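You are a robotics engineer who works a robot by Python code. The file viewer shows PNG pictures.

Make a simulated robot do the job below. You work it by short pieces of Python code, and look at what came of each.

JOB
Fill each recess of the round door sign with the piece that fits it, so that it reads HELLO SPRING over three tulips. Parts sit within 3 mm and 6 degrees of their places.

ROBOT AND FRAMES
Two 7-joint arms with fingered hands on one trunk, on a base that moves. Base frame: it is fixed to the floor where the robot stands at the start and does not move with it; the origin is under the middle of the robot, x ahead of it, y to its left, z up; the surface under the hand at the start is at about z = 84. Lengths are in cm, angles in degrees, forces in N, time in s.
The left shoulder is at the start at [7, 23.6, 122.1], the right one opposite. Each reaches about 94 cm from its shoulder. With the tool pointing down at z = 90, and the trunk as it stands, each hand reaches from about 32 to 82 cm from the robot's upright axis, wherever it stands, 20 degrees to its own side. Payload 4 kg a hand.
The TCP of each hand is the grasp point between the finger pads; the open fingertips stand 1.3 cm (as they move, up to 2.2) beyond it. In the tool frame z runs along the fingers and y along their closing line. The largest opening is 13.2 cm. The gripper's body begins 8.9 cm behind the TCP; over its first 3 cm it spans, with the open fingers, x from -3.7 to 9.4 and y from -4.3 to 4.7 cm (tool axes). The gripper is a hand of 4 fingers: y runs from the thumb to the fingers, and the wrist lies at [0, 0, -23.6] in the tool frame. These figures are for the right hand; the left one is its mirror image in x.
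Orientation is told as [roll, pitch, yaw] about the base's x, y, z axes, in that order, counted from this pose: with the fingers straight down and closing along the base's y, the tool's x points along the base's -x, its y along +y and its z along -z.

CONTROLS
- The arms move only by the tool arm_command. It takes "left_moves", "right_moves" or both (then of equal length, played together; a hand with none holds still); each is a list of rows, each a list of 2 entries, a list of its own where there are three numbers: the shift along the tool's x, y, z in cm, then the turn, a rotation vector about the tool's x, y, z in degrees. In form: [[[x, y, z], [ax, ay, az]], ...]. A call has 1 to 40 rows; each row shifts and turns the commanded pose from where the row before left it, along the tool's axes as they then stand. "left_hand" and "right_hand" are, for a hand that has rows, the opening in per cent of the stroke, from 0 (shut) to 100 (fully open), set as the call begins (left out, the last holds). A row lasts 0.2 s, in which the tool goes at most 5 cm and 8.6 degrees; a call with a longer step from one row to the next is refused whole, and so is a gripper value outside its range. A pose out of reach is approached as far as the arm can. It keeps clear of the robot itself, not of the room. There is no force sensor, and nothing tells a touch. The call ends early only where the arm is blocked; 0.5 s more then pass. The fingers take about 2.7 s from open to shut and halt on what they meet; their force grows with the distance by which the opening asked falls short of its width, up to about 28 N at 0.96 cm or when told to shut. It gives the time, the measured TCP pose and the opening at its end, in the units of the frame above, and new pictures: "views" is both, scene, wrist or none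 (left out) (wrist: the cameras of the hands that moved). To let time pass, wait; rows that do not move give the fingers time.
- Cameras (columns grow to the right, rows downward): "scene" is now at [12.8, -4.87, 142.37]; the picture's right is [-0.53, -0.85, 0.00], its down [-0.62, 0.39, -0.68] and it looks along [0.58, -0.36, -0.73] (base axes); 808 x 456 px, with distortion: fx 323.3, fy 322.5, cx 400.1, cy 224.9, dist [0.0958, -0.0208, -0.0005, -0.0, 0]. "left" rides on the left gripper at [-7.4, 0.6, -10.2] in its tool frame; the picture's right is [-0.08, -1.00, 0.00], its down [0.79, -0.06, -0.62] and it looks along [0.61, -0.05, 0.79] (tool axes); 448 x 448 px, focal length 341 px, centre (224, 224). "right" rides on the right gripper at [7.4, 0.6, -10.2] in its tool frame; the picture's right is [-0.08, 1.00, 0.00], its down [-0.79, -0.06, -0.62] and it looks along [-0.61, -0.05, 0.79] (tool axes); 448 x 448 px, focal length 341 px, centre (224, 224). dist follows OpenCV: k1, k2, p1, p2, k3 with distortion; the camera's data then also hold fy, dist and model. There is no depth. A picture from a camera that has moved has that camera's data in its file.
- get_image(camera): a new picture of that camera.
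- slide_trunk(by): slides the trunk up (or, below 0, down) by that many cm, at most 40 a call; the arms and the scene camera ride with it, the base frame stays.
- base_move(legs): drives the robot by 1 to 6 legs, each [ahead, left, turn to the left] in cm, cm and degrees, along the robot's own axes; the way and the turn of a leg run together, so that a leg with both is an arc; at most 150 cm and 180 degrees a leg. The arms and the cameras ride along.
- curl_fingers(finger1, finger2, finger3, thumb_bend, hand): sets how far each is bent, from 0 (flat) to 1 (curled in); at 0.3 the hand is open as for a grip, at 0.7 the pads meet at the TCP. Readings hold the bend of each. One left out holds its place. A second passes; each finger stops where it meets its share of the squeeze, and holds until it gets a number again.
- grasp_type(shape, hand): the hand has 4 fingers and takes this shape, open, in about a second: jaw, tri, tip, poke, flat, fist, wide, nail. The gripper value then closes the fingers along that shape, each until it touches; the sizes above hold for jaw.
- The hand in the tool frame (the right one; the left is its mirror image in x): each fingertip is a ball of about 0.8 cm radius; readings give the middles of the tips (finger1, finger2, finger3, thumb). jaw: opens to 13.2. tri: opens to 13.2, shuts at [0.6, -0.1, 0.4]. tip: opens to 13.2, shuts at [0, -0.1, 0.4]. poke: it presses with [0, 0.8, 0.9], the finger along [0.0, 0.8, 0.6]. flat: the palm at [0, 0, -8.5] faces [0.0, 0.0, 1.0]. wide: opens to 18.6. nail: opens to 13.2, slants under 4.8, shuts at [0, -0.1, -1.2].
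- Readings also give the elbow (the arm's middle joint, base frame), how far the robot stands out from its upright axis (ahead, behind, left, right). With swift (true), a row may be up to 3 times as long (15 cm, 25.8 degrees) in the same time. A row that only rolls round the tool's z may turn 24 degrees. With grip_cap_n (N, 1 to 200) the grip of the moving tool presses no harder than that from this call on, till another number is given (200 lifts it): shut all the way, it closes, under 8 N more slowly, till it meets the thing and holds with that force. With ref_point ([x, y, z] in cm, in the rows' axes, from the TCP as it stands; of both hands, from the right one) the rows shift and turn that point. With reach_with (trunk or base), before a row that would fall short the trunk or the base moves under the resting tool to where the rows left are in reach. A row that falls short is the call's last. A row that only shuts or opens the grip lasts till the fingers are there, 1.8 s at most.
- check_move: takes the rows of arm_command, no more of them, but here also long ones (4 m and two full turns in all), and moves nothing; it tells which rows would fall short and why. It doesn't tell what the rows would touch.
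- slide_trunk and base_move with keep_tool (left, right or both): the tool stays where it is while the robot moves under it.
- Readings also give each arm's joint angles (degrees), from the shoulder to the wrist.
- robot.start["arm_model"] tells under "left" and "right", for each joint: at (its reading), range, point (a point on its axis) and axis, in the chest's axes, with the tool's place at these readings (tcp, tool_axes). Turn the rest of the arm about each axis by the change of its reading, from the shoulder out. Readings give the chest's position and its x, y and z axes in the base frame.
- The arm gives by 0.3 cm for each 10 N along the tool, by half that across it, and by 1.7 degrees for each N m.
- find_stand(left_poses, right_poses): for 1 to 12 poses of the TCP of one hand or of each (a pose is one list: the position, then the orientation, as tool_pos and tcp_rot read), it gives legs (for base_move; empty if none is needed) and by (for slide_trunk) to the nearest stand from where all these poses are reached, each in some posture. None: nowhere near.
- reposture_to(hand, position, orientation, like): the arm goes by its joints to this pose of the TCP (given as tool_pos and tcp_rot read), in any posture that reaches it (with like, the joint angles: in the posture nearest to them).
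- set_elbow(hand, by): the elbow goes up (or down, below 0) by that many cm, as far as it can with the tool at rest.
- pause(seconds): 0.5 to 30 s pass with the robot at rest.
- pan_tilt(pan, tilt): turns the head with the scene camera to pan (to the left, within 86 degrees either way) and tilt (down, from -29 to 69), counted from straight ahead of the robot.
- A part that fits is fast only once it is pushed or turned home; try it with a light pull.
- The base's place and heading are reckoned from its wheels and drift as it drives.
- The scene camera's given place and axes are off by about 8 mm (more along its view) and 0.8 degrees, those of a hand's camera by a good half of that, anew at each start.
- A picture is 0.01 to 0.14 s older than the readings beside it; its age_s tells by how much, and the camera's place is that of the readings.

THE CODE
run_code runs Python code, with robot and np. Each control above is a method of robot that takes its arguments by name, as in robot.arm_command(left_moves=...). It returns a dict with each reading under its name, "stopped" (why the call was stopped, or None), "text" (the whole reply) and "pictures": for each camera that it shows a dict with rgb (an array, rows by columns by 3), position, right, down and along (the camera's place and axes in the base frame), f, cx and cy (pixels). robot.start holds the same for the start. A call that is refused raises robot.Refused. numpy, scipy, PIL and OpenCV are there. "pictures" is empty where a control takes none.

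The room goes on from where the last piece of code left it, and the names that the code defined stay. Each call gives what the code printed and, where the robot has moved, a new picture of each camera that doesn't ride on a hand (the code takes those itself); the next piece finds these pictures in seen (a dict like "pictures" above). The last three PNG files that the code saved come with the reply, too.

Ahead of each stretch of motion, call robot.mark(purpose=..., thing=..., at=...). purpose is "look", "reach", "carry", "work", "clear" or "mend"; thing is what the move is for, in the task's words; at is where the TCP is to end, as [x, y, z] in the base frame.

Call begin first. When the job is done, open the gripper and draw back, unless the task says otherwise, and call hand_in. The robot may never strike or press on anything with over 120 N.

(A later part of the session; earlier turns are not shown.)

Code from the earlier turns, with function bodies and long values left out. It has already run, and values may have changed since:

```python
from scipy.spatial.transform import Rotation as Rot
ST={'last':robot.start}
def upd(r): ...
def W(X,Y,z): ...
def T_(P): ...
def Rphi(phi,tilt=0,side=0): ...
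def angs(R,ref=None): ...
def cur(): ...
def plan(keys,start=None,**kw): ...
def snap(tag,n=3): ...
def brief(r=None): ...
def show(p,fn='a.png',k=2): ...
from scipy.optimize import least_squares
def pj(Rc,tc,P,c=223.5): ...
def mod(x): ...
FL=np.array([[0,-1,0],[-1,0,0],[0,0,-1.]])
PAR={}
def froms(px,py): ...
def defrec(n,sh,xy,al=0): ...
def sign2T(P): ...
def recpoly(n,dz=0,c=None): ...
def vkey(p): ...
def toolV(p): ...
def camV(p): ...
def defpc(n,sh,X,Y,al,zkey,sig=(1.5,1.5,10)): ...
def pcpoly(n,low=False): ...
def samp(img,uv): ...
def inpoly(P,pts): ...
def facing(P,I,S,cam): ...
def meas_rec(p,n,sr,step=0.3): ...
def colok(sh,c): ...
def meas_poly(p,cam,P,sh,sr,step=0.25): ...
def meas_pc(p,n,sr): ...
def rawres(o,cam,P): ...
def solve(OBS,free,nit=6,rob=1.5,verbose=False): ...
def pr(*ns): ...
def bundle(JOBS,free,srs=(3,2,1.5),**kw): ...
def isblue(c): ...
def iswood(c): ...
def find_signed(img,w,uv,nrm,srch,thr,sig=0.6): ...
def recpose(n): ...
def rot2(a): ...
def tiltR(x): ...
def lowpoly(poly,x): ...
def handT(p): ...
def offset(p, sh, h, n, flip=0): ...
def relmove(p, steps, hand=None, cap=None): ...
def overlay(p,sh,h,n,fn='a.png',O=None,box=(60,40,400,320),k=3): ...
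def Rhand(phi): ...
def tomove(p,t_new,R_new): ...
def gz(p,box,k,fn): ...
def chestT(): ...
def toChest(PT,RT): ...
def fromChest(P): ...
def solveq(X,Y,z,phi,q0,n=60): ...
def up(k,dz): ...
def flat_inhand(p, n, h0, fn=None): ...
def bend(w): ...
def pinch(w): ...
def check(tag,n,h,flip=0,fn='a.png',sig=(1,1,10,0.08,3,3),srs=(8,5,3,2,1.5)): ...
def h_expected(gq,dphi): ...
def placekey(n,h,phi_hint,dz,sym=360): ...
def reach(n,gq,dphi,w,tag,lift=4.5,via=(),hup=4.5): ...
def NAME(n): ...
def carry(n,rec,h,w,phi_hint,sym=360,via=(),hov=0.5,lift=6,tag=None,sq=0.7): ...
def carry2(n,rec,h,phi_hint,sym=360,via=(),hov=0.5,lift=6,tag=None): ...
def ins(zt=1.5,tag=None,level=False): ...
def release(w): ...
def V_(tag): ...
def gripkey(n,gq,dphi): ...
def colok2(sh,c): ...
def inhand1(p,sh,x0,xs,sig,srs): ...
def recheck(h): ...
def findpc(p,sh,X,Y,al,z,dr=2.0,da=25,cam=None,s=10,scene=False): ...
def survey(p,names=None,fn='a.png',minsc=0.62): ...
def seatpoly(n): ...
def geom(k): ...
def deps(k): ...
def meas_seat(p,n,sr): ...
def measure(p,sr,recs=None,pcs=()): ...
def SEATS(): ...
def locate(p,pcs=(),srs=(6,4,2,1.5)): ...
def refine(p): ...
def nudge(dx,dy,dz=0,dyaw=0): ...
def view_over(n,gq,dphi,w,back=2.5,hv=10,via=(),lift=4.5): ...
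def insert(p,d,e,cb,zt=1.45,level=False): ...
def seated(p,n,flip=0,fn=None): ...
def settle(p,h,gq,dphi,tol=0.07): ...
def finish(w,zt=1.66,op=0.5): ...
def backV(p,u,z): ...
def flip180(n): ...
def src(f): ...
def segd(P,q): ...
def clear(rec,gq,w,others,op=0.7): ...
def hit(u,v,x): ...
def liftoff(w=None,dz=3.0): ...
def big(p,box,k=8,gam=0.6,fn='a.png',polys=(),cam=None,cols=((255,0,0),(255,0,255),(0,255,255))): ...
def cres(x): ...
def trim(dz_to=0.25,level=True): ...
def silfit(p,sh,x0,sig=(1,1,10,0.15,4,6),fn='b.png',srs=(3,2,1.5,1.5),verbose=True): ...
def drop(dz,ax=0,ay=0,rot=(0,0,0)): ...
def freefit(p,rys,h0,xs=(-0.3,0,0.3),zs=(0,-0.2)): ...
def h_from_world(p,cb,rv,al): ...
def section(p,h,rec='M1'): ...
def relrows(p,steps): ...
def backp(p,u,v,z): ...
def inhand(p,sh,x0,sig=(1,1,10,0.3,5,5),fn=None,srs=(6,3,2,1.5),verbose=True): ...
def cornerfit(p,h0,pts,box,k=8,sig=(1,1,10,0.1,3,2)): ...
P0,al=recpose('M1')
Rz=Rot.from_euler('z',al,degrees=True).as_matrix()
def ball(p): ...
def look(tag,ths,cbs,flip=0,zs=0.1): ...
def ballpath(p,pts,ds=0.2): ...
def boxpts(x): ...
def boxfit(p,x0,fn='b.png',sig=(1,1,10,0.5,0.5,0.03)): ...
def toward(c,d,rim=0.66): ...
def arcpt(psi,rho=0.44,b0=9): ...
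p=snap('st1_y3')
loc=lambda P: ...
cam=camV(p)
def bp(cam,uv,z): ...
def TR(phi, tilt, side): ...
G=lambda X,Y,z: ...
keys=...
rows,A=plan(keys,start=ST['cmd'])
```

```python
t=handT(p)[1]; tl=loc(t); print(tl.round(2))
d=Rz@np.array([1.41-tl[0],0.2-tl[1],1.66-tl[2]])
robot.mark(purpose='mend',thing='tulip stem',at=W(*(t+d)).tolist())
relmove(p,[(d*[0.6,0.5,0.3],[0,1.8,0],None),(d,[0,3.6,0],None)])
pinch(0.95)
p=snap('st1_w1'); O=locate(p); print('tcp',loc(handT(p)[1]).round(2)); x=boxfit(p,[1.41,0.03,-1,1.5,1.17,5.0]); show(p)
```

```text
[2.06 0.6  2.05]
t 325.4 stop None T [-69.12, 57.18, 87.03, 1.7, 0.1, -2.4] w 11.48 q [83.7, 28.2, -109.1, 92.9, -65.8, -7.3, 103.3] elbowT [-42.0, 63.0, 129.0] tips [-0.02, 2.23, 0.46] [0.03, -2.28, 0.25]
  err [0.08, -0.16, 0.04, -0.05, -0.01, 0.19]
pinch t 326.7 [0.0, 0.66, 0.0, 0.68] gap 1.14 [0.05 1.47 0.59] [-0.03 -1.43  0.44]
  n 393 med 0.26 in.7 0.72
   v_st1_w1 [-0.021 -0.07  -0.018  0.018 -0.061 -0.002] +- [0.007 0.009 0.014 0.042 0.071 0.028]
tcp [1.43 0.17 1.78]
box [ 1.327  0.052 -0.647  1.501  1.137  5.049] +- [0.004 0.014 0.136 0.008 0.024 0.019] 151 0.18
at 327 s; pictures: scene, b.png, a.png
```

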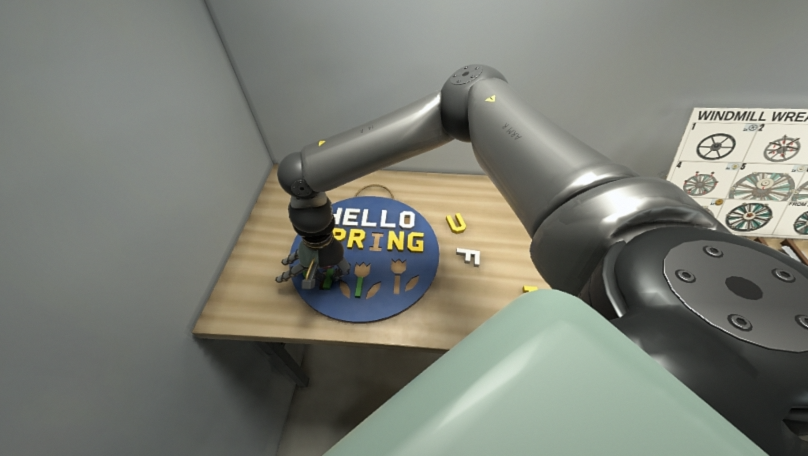

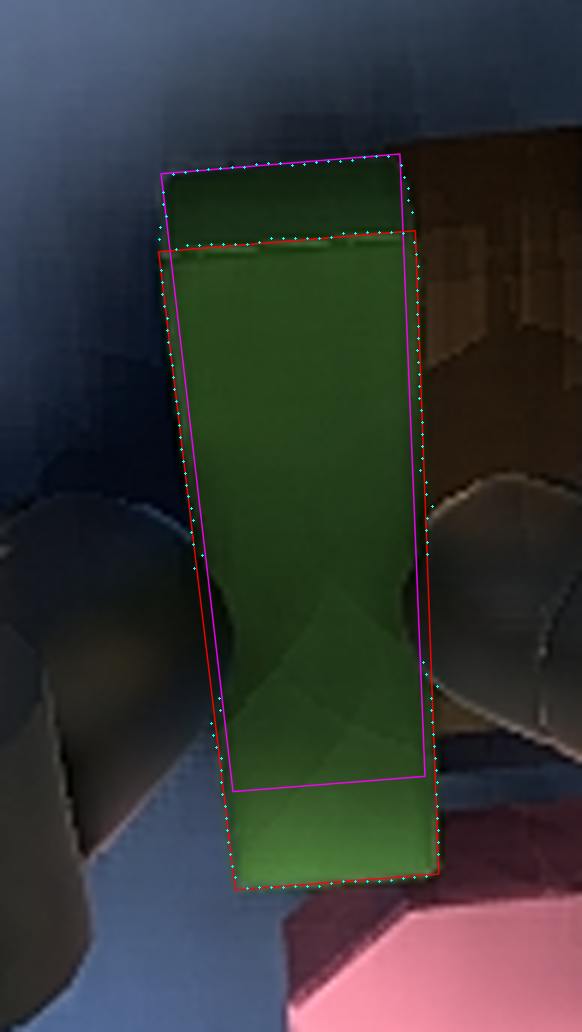

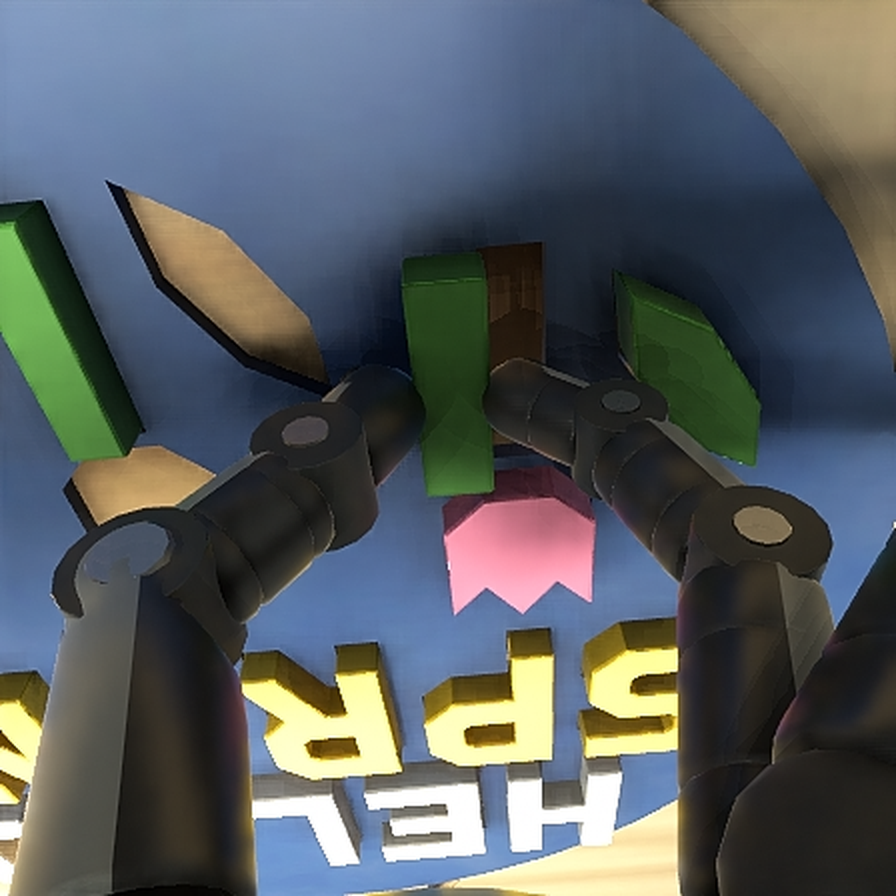

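```python
def curve(pts,ds=0.7):
    P=np.array([[0,0,0]]+[list(q) for q in pts],float); L=np.r_[0,np.cumsum(np.linalg.norm(np.diff(P,axis=0),axis=1))]
    n=max(2,int(np.ceil(L[-1]/ds*1.5))); u=np.linspace(0,1,n+1)[1:]; s=L[-1]*(3*u**2-2*u**3)
    return [np.array([np.interp(x,L,P[:,i]) for i in range(3)]) for x in s]
pts=curve([(0,-0.25,0.12),(-0.05,-2.0,0.2),(-0.35,-3.6,0.2),(-1.0,-4.45,0.12),(-1.65,-4.65,-0.05)],0.8)
t=handT(p)[1]; robot.mark(purpose='mend',thing='tulip stem',at=W(*(t+Rz@pts[-1])).tolist())
relmove(p,[(Rz@q,[0,0,0],None) for q in pts])
p=snap('st1_w2'); O=locate(p); print('tcp',loc(handT(p)[1]).round(2)); x=boxfit(p,[-0.3,-4.6,-1,1.5,1.17,5.0]); show(p)
```

```text
t 329.3 stop None T [-70.63, 52.47, 87.03, 1.6, 0.0, -2.3] w 10.58 q [82.6, 23.7, -108.4, 95.4, -67.0, -9.7, 110.1] elbowT [-45.0, 62.0, 129.0] tips [0.0, 1.42, 0.49] [-0.03, -1.43, 0.44]
  err [0.1, -0.17, 0.08, -0.15, -0.11, 0.29]
  n 481 med 0.18 in.7 0.91
   v_st1_w2 [-0.014 -0.011 -0.    -0.019 -0.089  0.076] +- [0.012 0.018 0.018 0.046 0.057 0.038]
tcp [-0.21 -4.5   1.7 ]
box [-0.318 -4.67  -0.457  1.481  1.228  4.977] +- [0.004 0.014 0.132 0.008 0.022 0.017] 150 0.15
at 329 s; pictures: scene, b.png, a.png
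```

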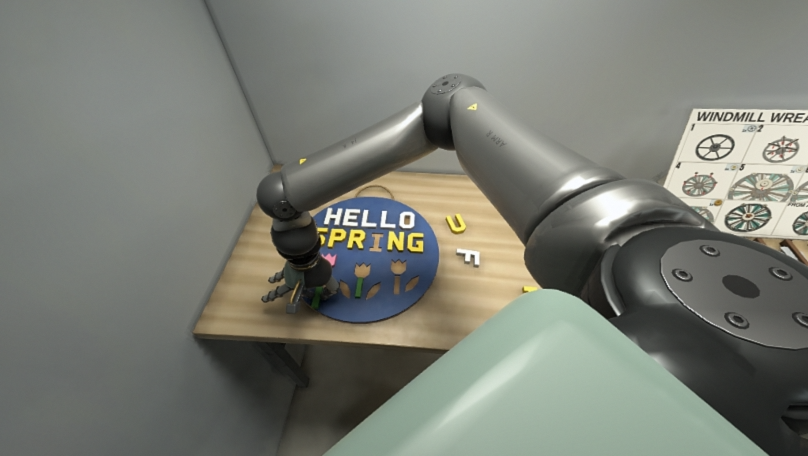

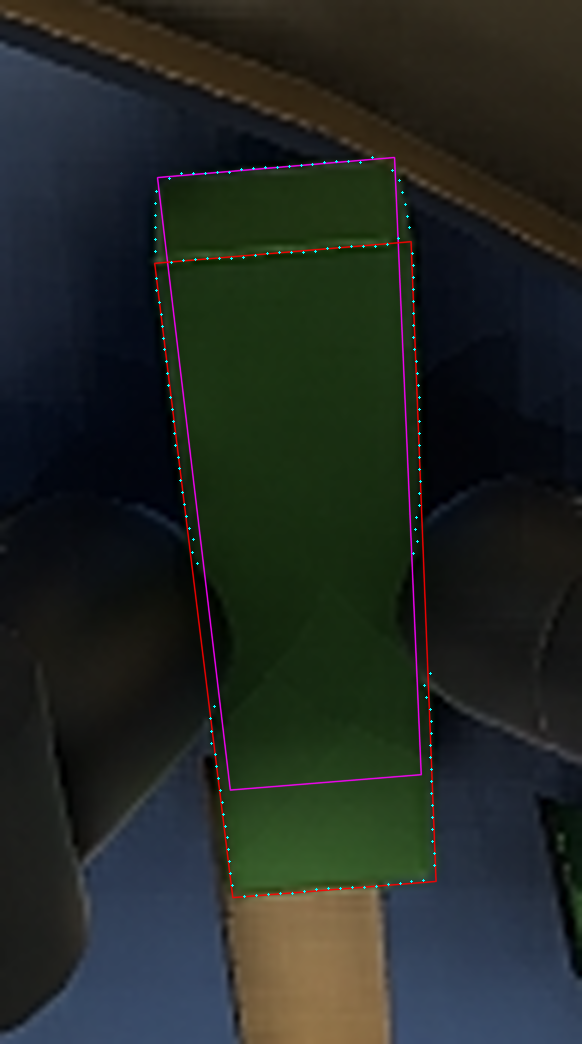

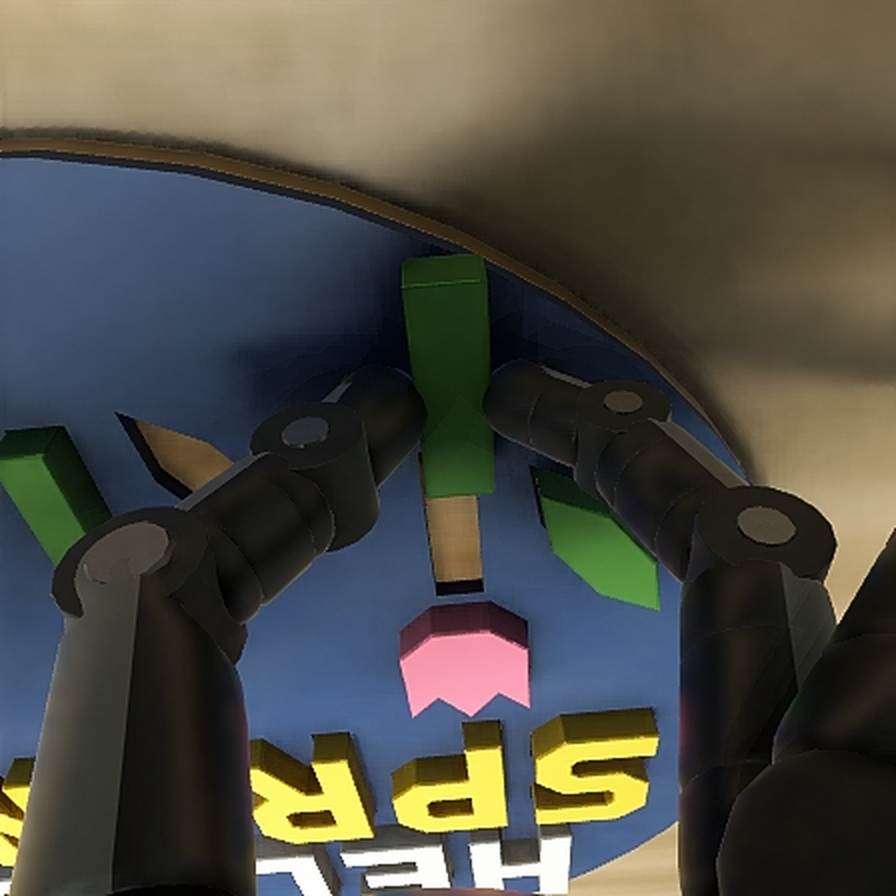

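```python
print(V_('st2_b')['tips'],V_('st2_c')['tips'])
xb=x.copy()
phiT=al+90+xb[2]; con=G(xb[0]+0.3,xb[1],0.86)
def keyfor(con,phi,tilt,side,zc=0.3): return np.r_[con-TR(phi,tilt,side)[:,2]*zc,phi,tilt,side]
k=keyfor(con,phiT,-35,-1.5); c=ST['cmd'].copy()
k1=up(c,2.4); k1[3]+=3
k2=up(k,3.2); k2[3]-=8; k2[4]=-30
keys=[k1,k2,up(k,1.1)]
rows,A=plan(keys,start=c,blend=1.5,amax=1.0)
rows=[[[0,0,0],[0,0,0]]]*2+rows
print(len(rows)); print(np.round(np.c_[[loc(a[:3]) for a in A],np.array(A)[:,3:]],1))
print(robot.check_move(right_moves=rows)['text'])
```

```text
[[ 2.29 10.24 -1.23]
 [ 0.08  3.71  0.48]
 [-2.29 10.27 -1.16]
 [ 0.   -3.98  0.38]] [[ 2.29 10.38 -1.29]
 [ 0.    3.26  0.65]
 [-2.31 10.4  -1.3 ]
 [-0.06 -3.16  0.4 ]]
19
[[ -0.3  -4.3   2.2   2.6   0.1  -2.6]
 [ -0.3  -4.3   3.7   5.1  -0.2  -2.6]
 [ -0.3  -4.3   4.    9.7  -1.8  -2.5]
 [ -0.3  -4.3   4.   16.   -4.2  -2.4]
 [ -0.2  -4.4   4.1  23.2  -7.   -2.3]
 [ -0.2  -4.4   4.1  30.4  -9.8  -2.2]
 [ -0.1  -4.4   4.1  37.5 -12.5  -2.1]
 [ -0.1  -4.5   4.1  44.7 -15.3  -2. ]
 [ -0.   -4.5   4.2  51.8 -18.   -1.9]
 [  0.   -4.5   4.2  59.  -20.8  -1.8]
 [  0.1  -4.6   4.2  66.2 -23.5  -1.7]
 [  0.1  -4.6   4.3  73.3 -26.3  -1.6]
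 [  0.1  -4.6   4.3  79.7 -28.8  -1.5]
 [  0.2  -4.7   3.8  84.6 -31.1  -1.5]
 [  0.2  -4.7   3.   88.  -33.1  -1.5]
 [  0.2  -4.7   2.4  90.1 -34.5  -1.5]
 [  0.2  -4.7   2.2  91.  -35.   -1.5]]
every row is in reach
right fingertips at the last pose, as now bent (base frame): [[78.9, 5.4, 87.6], [86.7, 0.1, 87.2], [81.9, 7.7, 90.2], [88.3, -2.1, 87.3]]
at 329 s; pictures: scene
```

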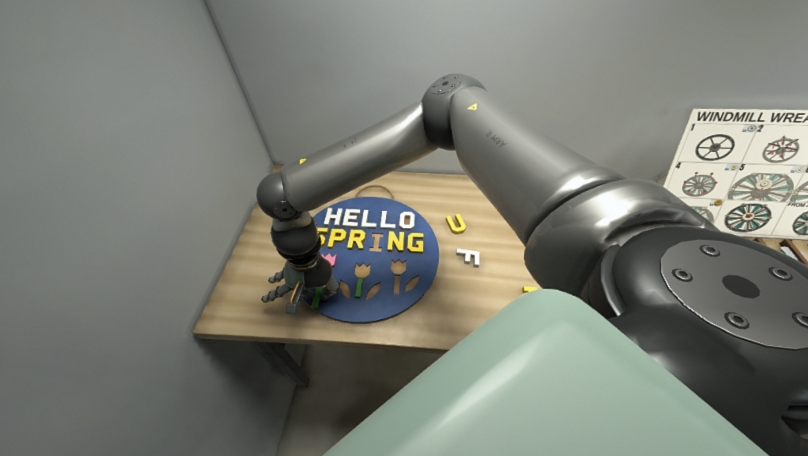

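```python
con=G(xb[0]+0.3,xb[1],0.88); k=keyfor(con,phiT,-35,-1.5,0.5)
k2=up(k,3.0); k2[3]-=8; k2[4]=-30
robot.mark(purpose='mend',thing='tulip stem',at=W(*k[:3]).tolist())
rows,A=plan([k1,k2,up(k,1.0)],start=c,blend=1.5,amax=1.0); rows=[[[0,0,0],[0,0,0]]]*2+rows
r=upd(robot.arm_command(right_moves=rows,right_hand=6.1/13.2*100)); ST['phi']=A[-1][3]; ST['cmd']=A[-1].copy(); brief(r); print(np.round(cur()-A[-1],2))
p=snap('st1_w3'); O=locate(p); print('tcp',loc(handT(p)[1]).round(2)); 
def tipsL(p): R,t=handT(p); return loc(p['tips']@FL@R.T+t)
print(tipsL(p).round(2))
x=boxfit(p,xb,sig=(0.5,0.5,5,0.02,0.02,0.02)); show(p)
```

```text
t 335.0 stop None T [-69.92, 52.16, 87.7, 91.2, -35.1, -1.4] w 6.09 q [82.9, 47.0, -124.2, 115.7, -17.5, -23.1, -1.4] elbowT [-30.0, 64.0, 129.0] tips [0.03, 3.77, 0.41] [-0.02, -4.03, 0.4]
[ 0.21 -0.12  0.04  0.25 -0.1   0.1 ]
  n 125 med 0.18 in.7 0.94
   v_st1_w3 [ 0.034 -0.103  0.003  0.07   0.055  0.018] +- [0.02  0.012 0.017 0.097 0.099 0.086]
tcp [ 0.52 -4.87  2.3 ]
[[  3.07 -15.13   2.19]
 [  0.34  -8.65   2.02]
 [ -0.62 -15.19   4.78]
 [  0.23  -0.85   1.92]]
box [-0.466 -4.68   0.157  1.504  1.146  4.994] +- [0.012 0.008 0.289 0.014 0.006 0.013] 209 0.18
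at 335 s; pictures: scene, b.png, a.png
```

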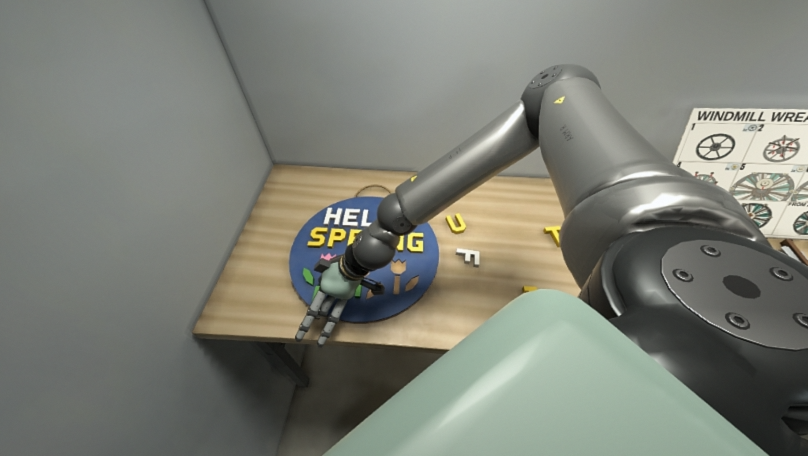

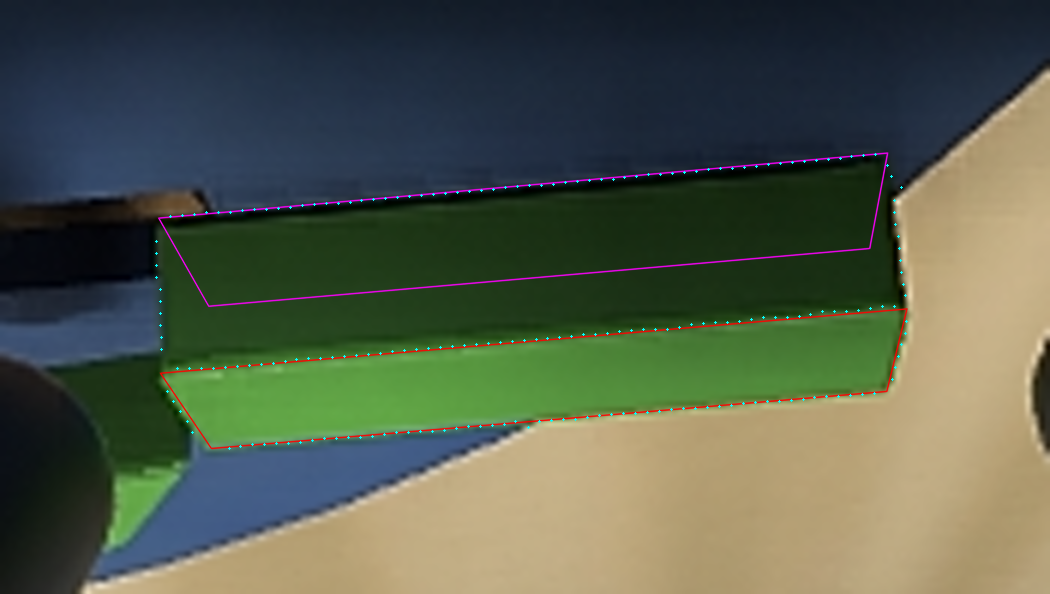

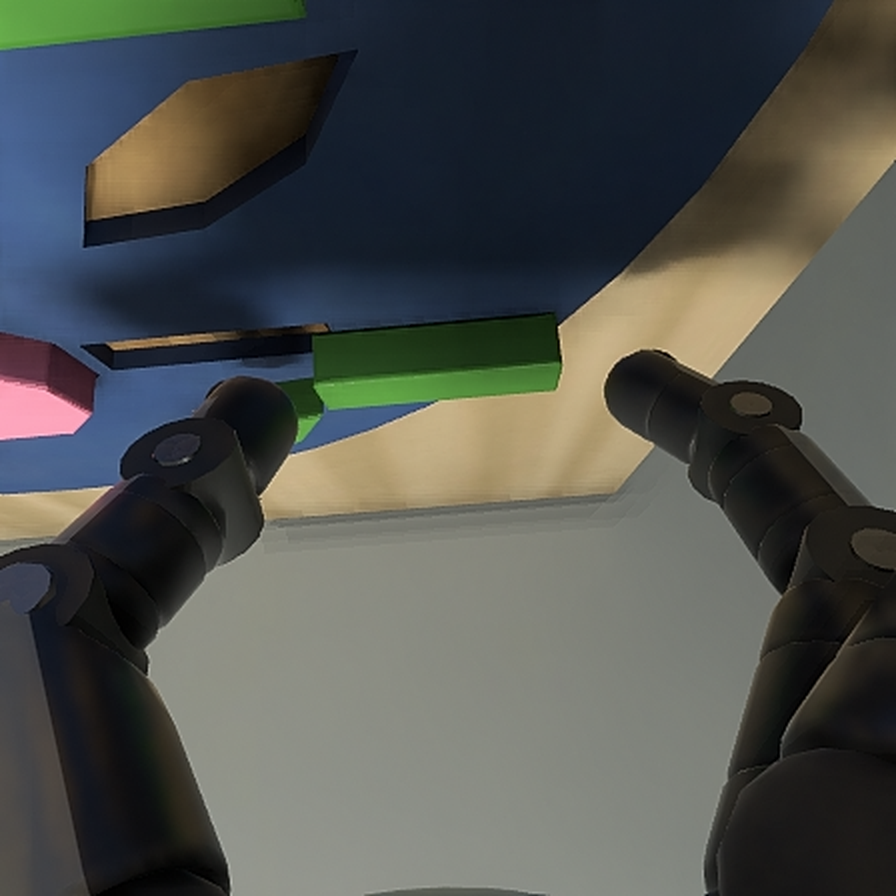

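```python
d=Rz@np.array([-0.30,0.14,-1.0])
robot.mark(purpose='mend',thing='tulip stem',at=W(*(handT(p)[1]+d)).tolist())
relmove(p,[(d*[0.6,0.6,0.3],[0,0,0],None),(d*[1,1,0.75],[0,0,0],None),(d,[0,0,0],None)])
p=snap('st1_w4'); O=locate(p); print(tipsL(p).round(2)); x=boxfit(p,xb,sig=(0.5,0.5,5,0.02,0.02,0.02)); show(p)
```

```text
t 335.9 stop None T [-70.36, 52.24, 86.87, 91.2, -34.9, -1.3] w 6.09 q [81.6, 45.9, -124.1, 113.8, -16.6, -22.9, -2.0] elbowT [-31.0, 64.0, 128.0] tips [0.03, 3.77, 0.41] [-0.04, -4.0, 0.28]
  err [0.07, -0.17, 0.21, 0.25, 0.1, 0.2]
  n 107 med 0.18 in.7 0.92
   v_st1_w4 [ 0.121 -0.053 -0.134  0.024  0.043  0.016] +- [0.022 0.013 0.016 0.096 0.096 0.09 ]
[[  2.69 -14.99   1.22]
 [ -0.03  -8.51   1.05]
 [ -1.   -15.05   3.81]
 [ -0.08  -0.74   1.07]]
box [-0.487 -4.674  0.016  1.511  1.149  4.996] +- [0.013 0.007 0.338 0.015 0.006 0.012] 219 0.2
at 336 s; pictures: scene, b.png, a.png
```

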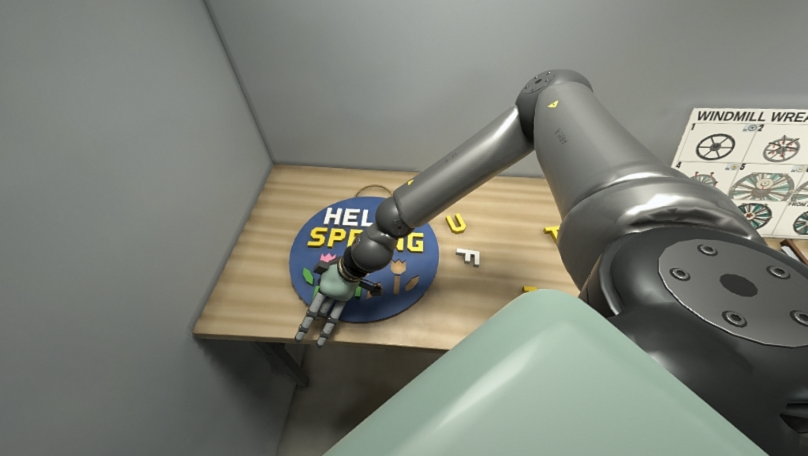

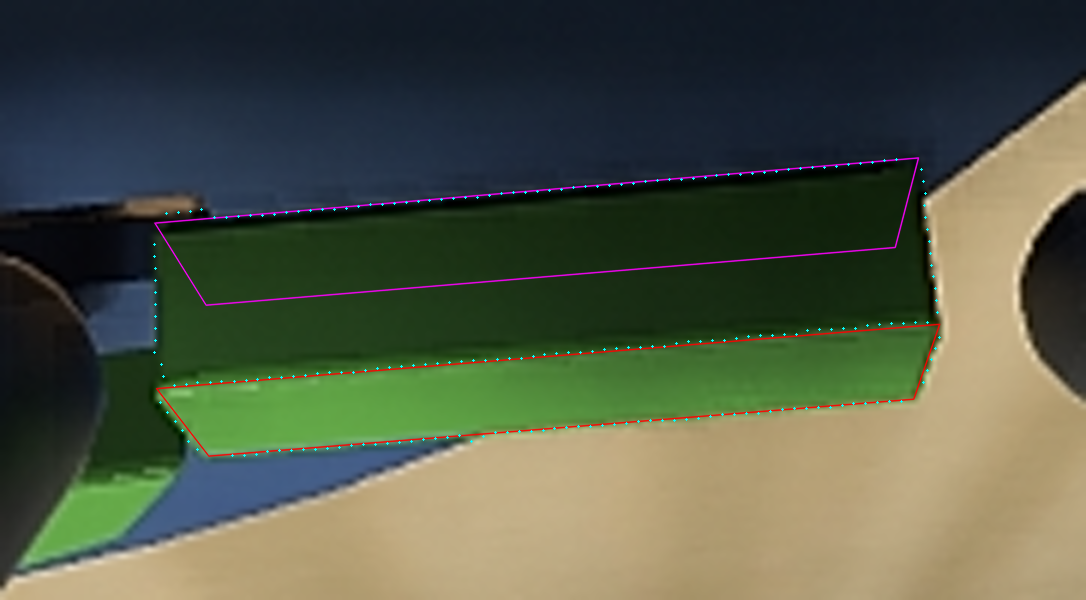

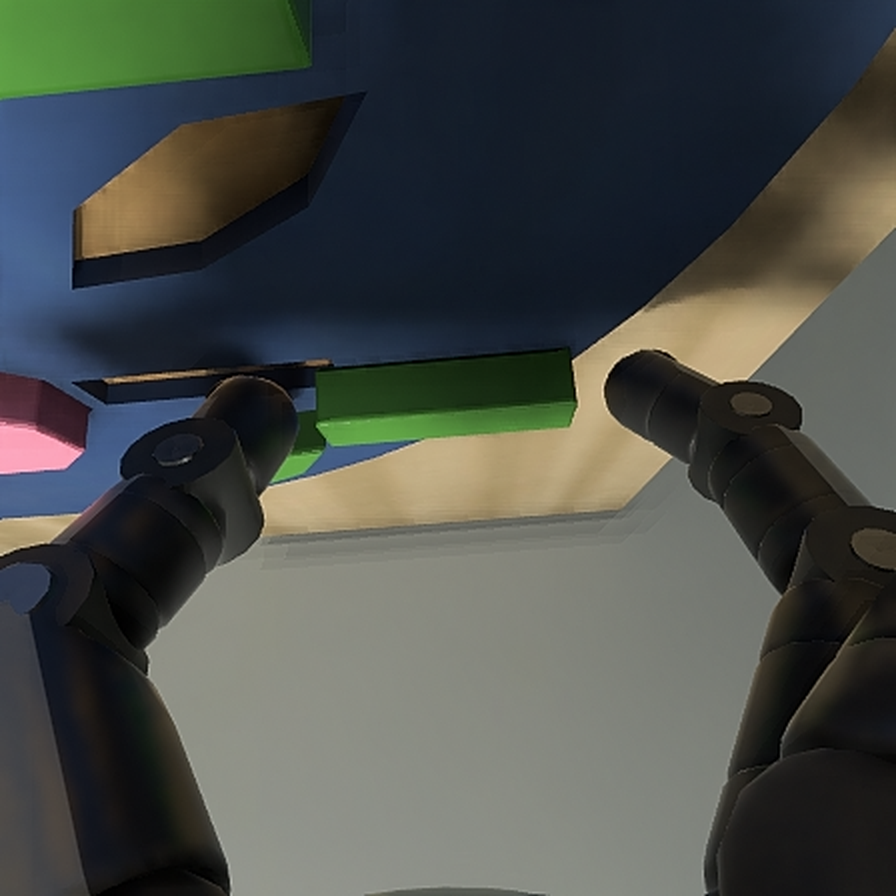

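```python
pinch(4.3)
p=snap('st1_w5'); O=locate(p); print(tipsL(p).round(2)); x=boxfit(p,xb,sig=(0.5,0.5,5,0.02,0.02,0.02)); show(p)
```

```text
pinch t 337.2 [0.0, 0.55, 0.0, 0.58] gap 4.6 [0.1  3.35 0.46] [-0.04 -3.01  0.45]
  n 100 med 0.2 in.7 0.93
   v_st1_w5 [ 0.054 -0.001 -0.045  0.009 -0.001  0.087] +- [0.023 0.015 0.016 0.1   0.098 0.101]
[[  2.93 -15.07   1.25]
 [  0.04  -8.15   1.01]
 [ -0.8  -15.12   4.03]
 [ -0.13  -1.79   0.99]]
box [-0.559 -5.047 -0.718  1.512  1.159  4.975] +- [0.013 0.008 0.318 0.015 0.005 0.013] 213 0.18
at 337 s; pictures: scene, b.png, a.png
```

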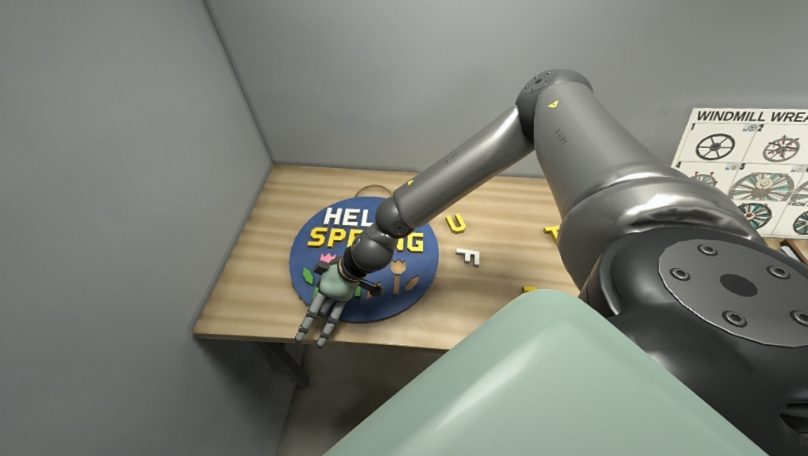

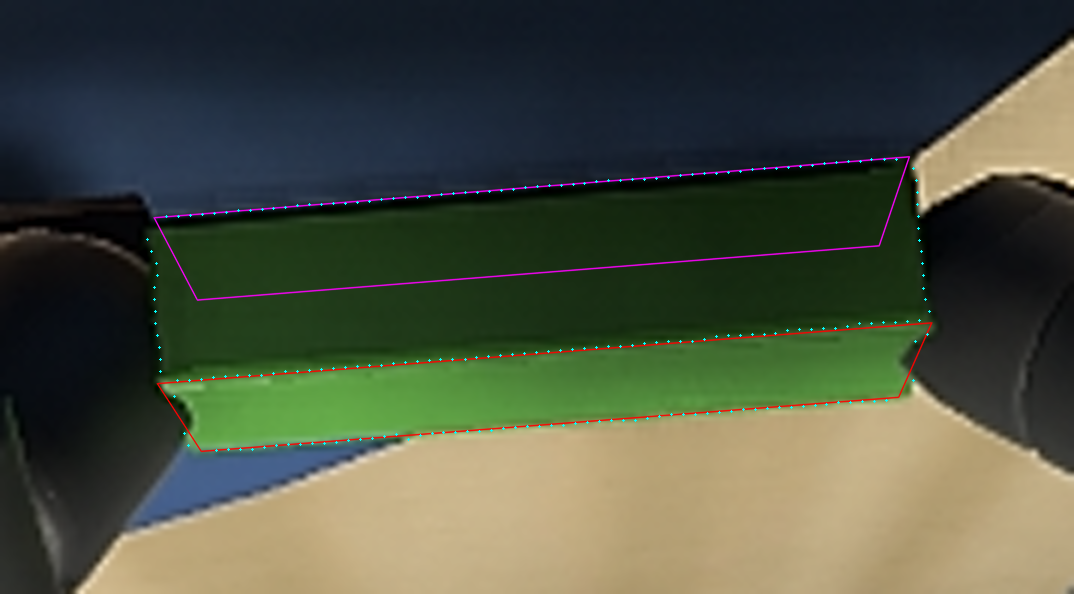

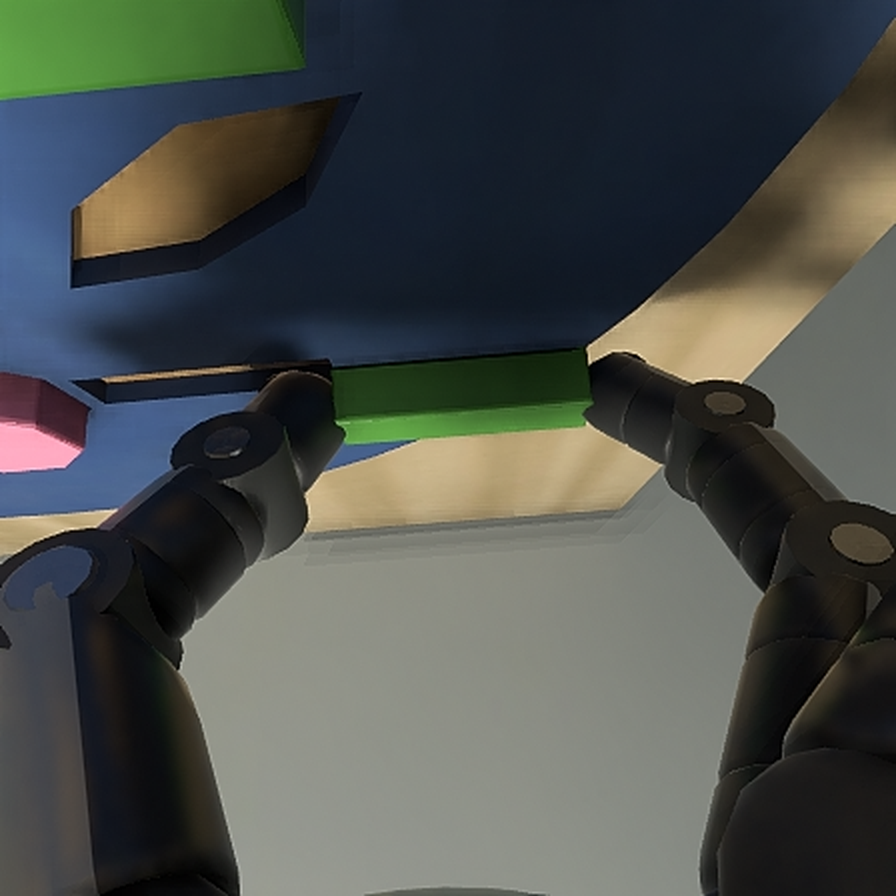

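```python
tp=tipsL(p); cl=(tp[1]+tp[3])/2; piv=G(*cl); print(cl.round(2))
steps=[(Rz@np.array([0.02,0.03,z]),[0,0,0],piv) for z in (0.25,0.7)]
n=18
for i in range(1,n+1):
    u=i/n; s=3*u*u-2*u**3
    z=np.interp(u,[0,0.12,0.3,0.75,1],[0.7,1.35,1.7,1.6,0.85])
    steps.append((Rz@np.array([1.15*s,0.35*s,z]),Rz@np.array([0,-77*s,0]),piv))
rows=relrows(p,steps); t=robot.check_move(right_moves=rows)['text']; print(t)
if 'every row' in t:
    robot.mark(purpose='mend',thing='tulip stem',at=W(*G(1.1,-4.7,2.2)).tolist())
    relmove(p,steps)
    p,h=look('st1_w6',[13,25,0],[np.array([1.2,-4.7,0.6])],zs=0.5); print(tipsL(p).round(2))
```

```text
[-0.05 -4.97  1.  ]
right hand would fall short: row 18 (row 18: joint 3, 5 at its end (1 is at the shoulder); short by 0.2 cm and 3.0 degrees; the last pose is in reach with the trunk moved by 5.0 cm; with reach_with the robot looks for a place from which the rows are in reach)
right fingertips at the last pose, as now bent (base frame): [[80.6, 6.0, 90.1], [85.1, 0.7, 87.2], [83.3, 8.0, 87.1], [88.9, -4.4, 87.2]]
at 337 s; pictures: scene
```

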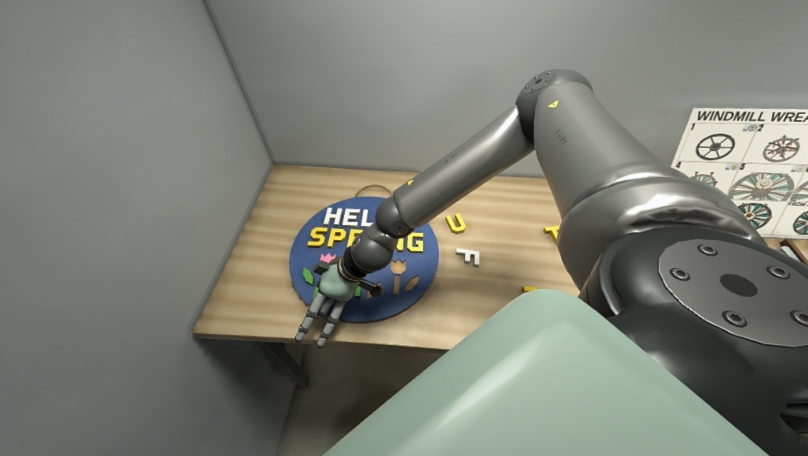

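```python
def swing(tot,yaw,dX=1.15,dY=0.35,zend=0.85):
    steps=[(Rz@np.array([0.02,0.03,z]),[0,0,0],piv) for z in (0.25,0.7)]
    n=18
    for i in range(1,n+1):
        u=i/n; s=3*u*u-2*u**3
        z=np.interp(u,[0,0.12,0.3,0.75,1],[0.7,1.35,1.7,1.6,zend])
        Q=Rot.from_euler('z',yaw*s*s,degrees=True)*Rot.from_rotvec(Rz@np.array([0,-tot*s,0]),degrees=True)
        steps.append((Rz@np.array([dX*s,dY*s,z]),Q.as_rotvec(degrees=True),piv))
    return steps
for tot,yaw in [(70,0),(73,0),(77,15),(77,-15),(77,30)]:
    print(tot,yaw,robot.check_move(right_moves=relrows(p,swing(tot,yaw)))['text'].split('\n')[0][:150])
print(np.round(robot.start['arm_model']['right']['range'],0).tolist())
```

```text
70 0 every row is in reach
73 0 every row is in reach
77 15 right hand would fall short: row 18 (row 18: joint 2, 3, 5 at its end (1 is at the shoulder); short by 0.2 cm and 3.0 degrees; the last pose is in rea
77 -15 right hand would fall short: row 18 (row 18: joint 3, 5 at its end (1 is at the shoulder); short by 0.2 cm and 3.0 degrees; the last pose is in reach 
77 30 every row is in reach
[[-66.0, 170.0], [-23.0, 147.0], [-147.0, 147.0], [2.0, 144.0], [-84.0, 84.0], [-115.0, 115.0], [-172.0, 172.0]]
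at 337 s; pictures: scene
```

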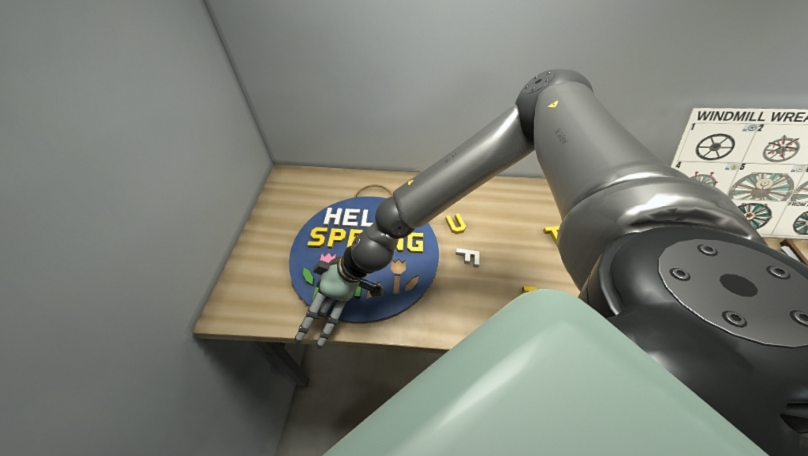

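```python
robot.mark(purpose='mend',thing='tulip stem',at=W(*G(1.1,-4.7,2.2)).tolist())
relmove(p,swing(70,0))
p,h=look('st1_w6',[20,32,8],[np.array([1.0,-4.7,0.7]),np.array([0.7,-4.7,0.7])],zs=0.5); print(tipsL(p).round(2))
```

```text
t 341.8 stop None T [-69.76, 52.42, 87.59, 91.0, 34.4, -0.9] w 12.31 q [85.2, -18.6, -146.4, 45.9, -82.3, 42.9, 6.2] elbowT [-63.0, 46.0, 129.0] tips [-0.01, 3.06, 0.49] [0.0, -3.18, 0.33]
  err [0.05, -0.36, 0.11, -0.27, -0.6, 0.36]
  n 142 med 0.16 in.7 0.83
   v_st1_w6 [ 0.03   0.025  0.019 -0.035 -0.061 -0.023] +- [0.01  0.009 0.023 0.112 0.111 0.06 ]
ball [ 0.99 -6.69  1.62] tips [-0.01  3.06  0.49] err [ 0.05 -0.36  0.11 -0.27 -0.6   0.36]
  silfit [ -0.    -0.59 -89.67  -0.55  56.99   5.4 ] +- [0.03 0.04 0.34 0.08 0.81 3.01] n 84 of 175 med 0.21 inner None
  OFFSET [ 1.068 -4.592  0.69 ] rot [-6.02 22.45 -2.34]
[[ 0.92 -6.91  2.51]
 [ 2.   -6.98  2.07]
 [ 2.11 -2.05  1.57]
 [ 1.03 -1.98  2.02]
 [ 0.36 -7.04  1.16]
 [ 1.43 -7.11  0.72]
 [ 1.54 -2.18  0.22]
 [ 0.46 -2.11  0.67]]
[[  1.77 -14.76   4.67]
 [  0.94  -7.54   1.79]
 [ -2.14 -14.8    2.16]
 [  0.96  -1.3    1.85]]
at 342 s; pictures: scene, b.png, a.png
```

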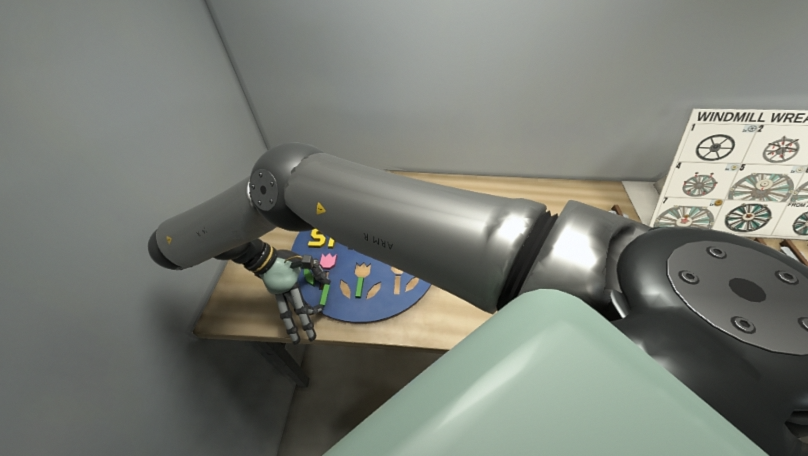

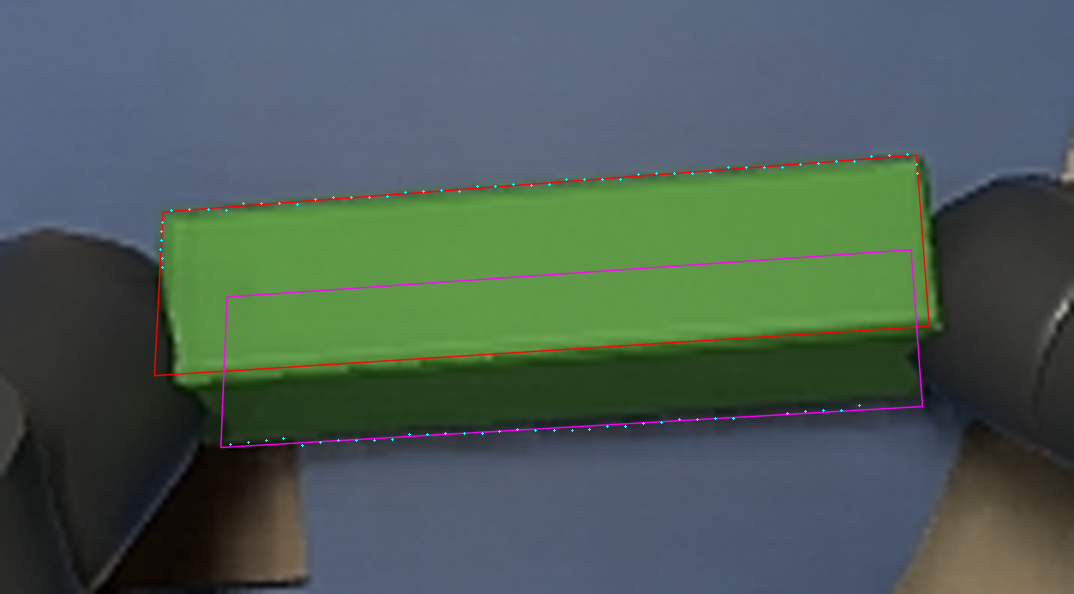

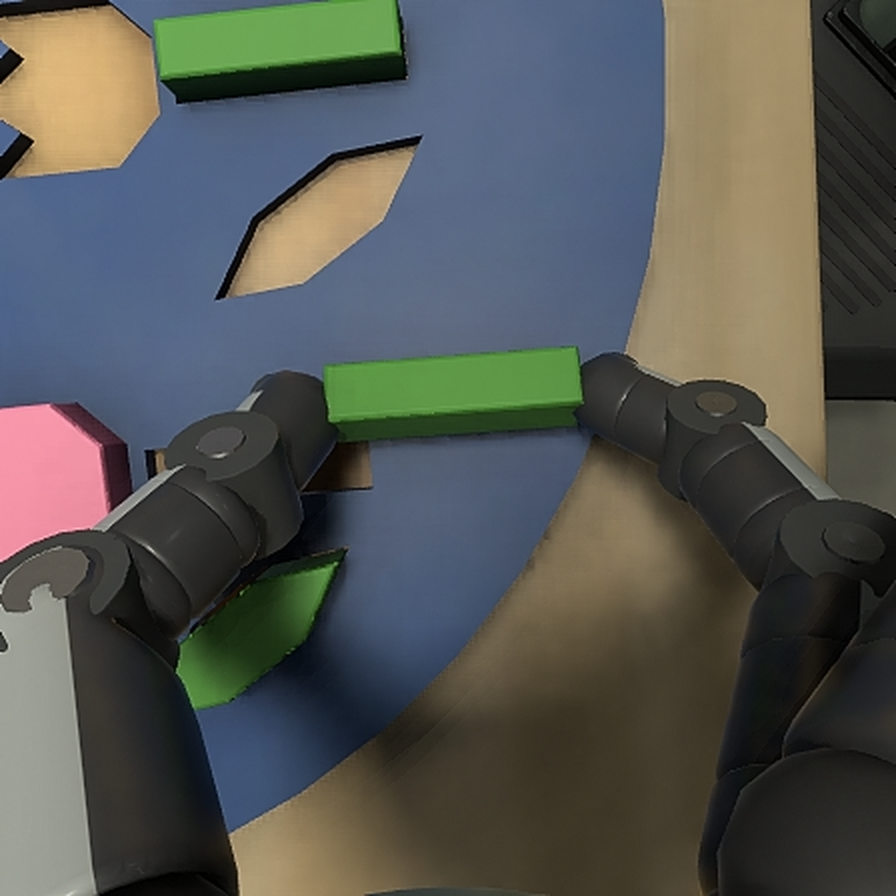

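```python
steps=[(Rz@np.array([0.1,0,-0.28]),[0,0,0],None),(Rz@np.array([0.2,0,-0.52]),[0,0,0],None)]
t=robot.check_move(right_moves=relrows(p,steps))['text'].split('\n')[0]; print(t)
if 'every row' in t:
    robot.mark(purpose='mend',thing='tulip stem',at=W(*G(1.0,-4.5,1.7)).tolist())
    relmove(p,steps)
    p,h=look('st1_w7',[20,8],[np.array([1.2,-4.6,0.2])],zs=0.5); print(tipsL(p).round(2))
```

```text
every row is in reach
t 342.7 stop None T [-69.5, 52.55, 87.1, 91.0, 34.4, -0.9] w 12.31 q [84.5, -18.7, -146.8, 45.3, -82.0, 42.9, 6.1] elbowT [-62.0, 46.0, 128.0] tips [-0.01, 3.06, 0.49] [0.0, -3.18, 0.33]
  err [0.1, -0.23, 0.14, -0.27, -0.6, 0.36]
  n 133 med 0.13 in.7 0.85
   v_st1_w7 [ 0.     0.028  0.032 -0.004 -0.043 -0.071] +- [0.01  0.009 0.023 0.116 0.115 0.061]
ball [ 1.11 -6.63  1.15] tips [-0.01  3.06  0.49] err [ 0.1  -0.23  0.14 -0.27 -0.6   0.36]
  silfit [ -0.11  -0.62 -90.05  -0.48  53.99  -1.07] +- [0.04 0.03 0.45 0.06 0.6  3.39] n 86 of 173 med 0.17 inner None
  OFFSET [ 1.24  -4.503  0.262] rot [-0.08 19.5  -0.86]
[[ 1.02 -7.01  1.83]
 [ 2.12 -7.02  1.44]
 [ 2.2  -2.07  1.47]
 [ 1.1  -2.05  1.86]
 [ 0.53 -6.99  0.45]
 [ 1.63 -7.01  0.06]
 [ 1.71 -2.05  0.08]
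 [ 0.61 -2.04  0.47]]
[[  1.89 -14.71   4.2 ]
 [  1.06  -7.49   1.33]
 [ -2.02 -14.74   1.69]
 [  1.08  -1.25   1.38]]
at 343 s; pictures: scene, b.png, a.png
```

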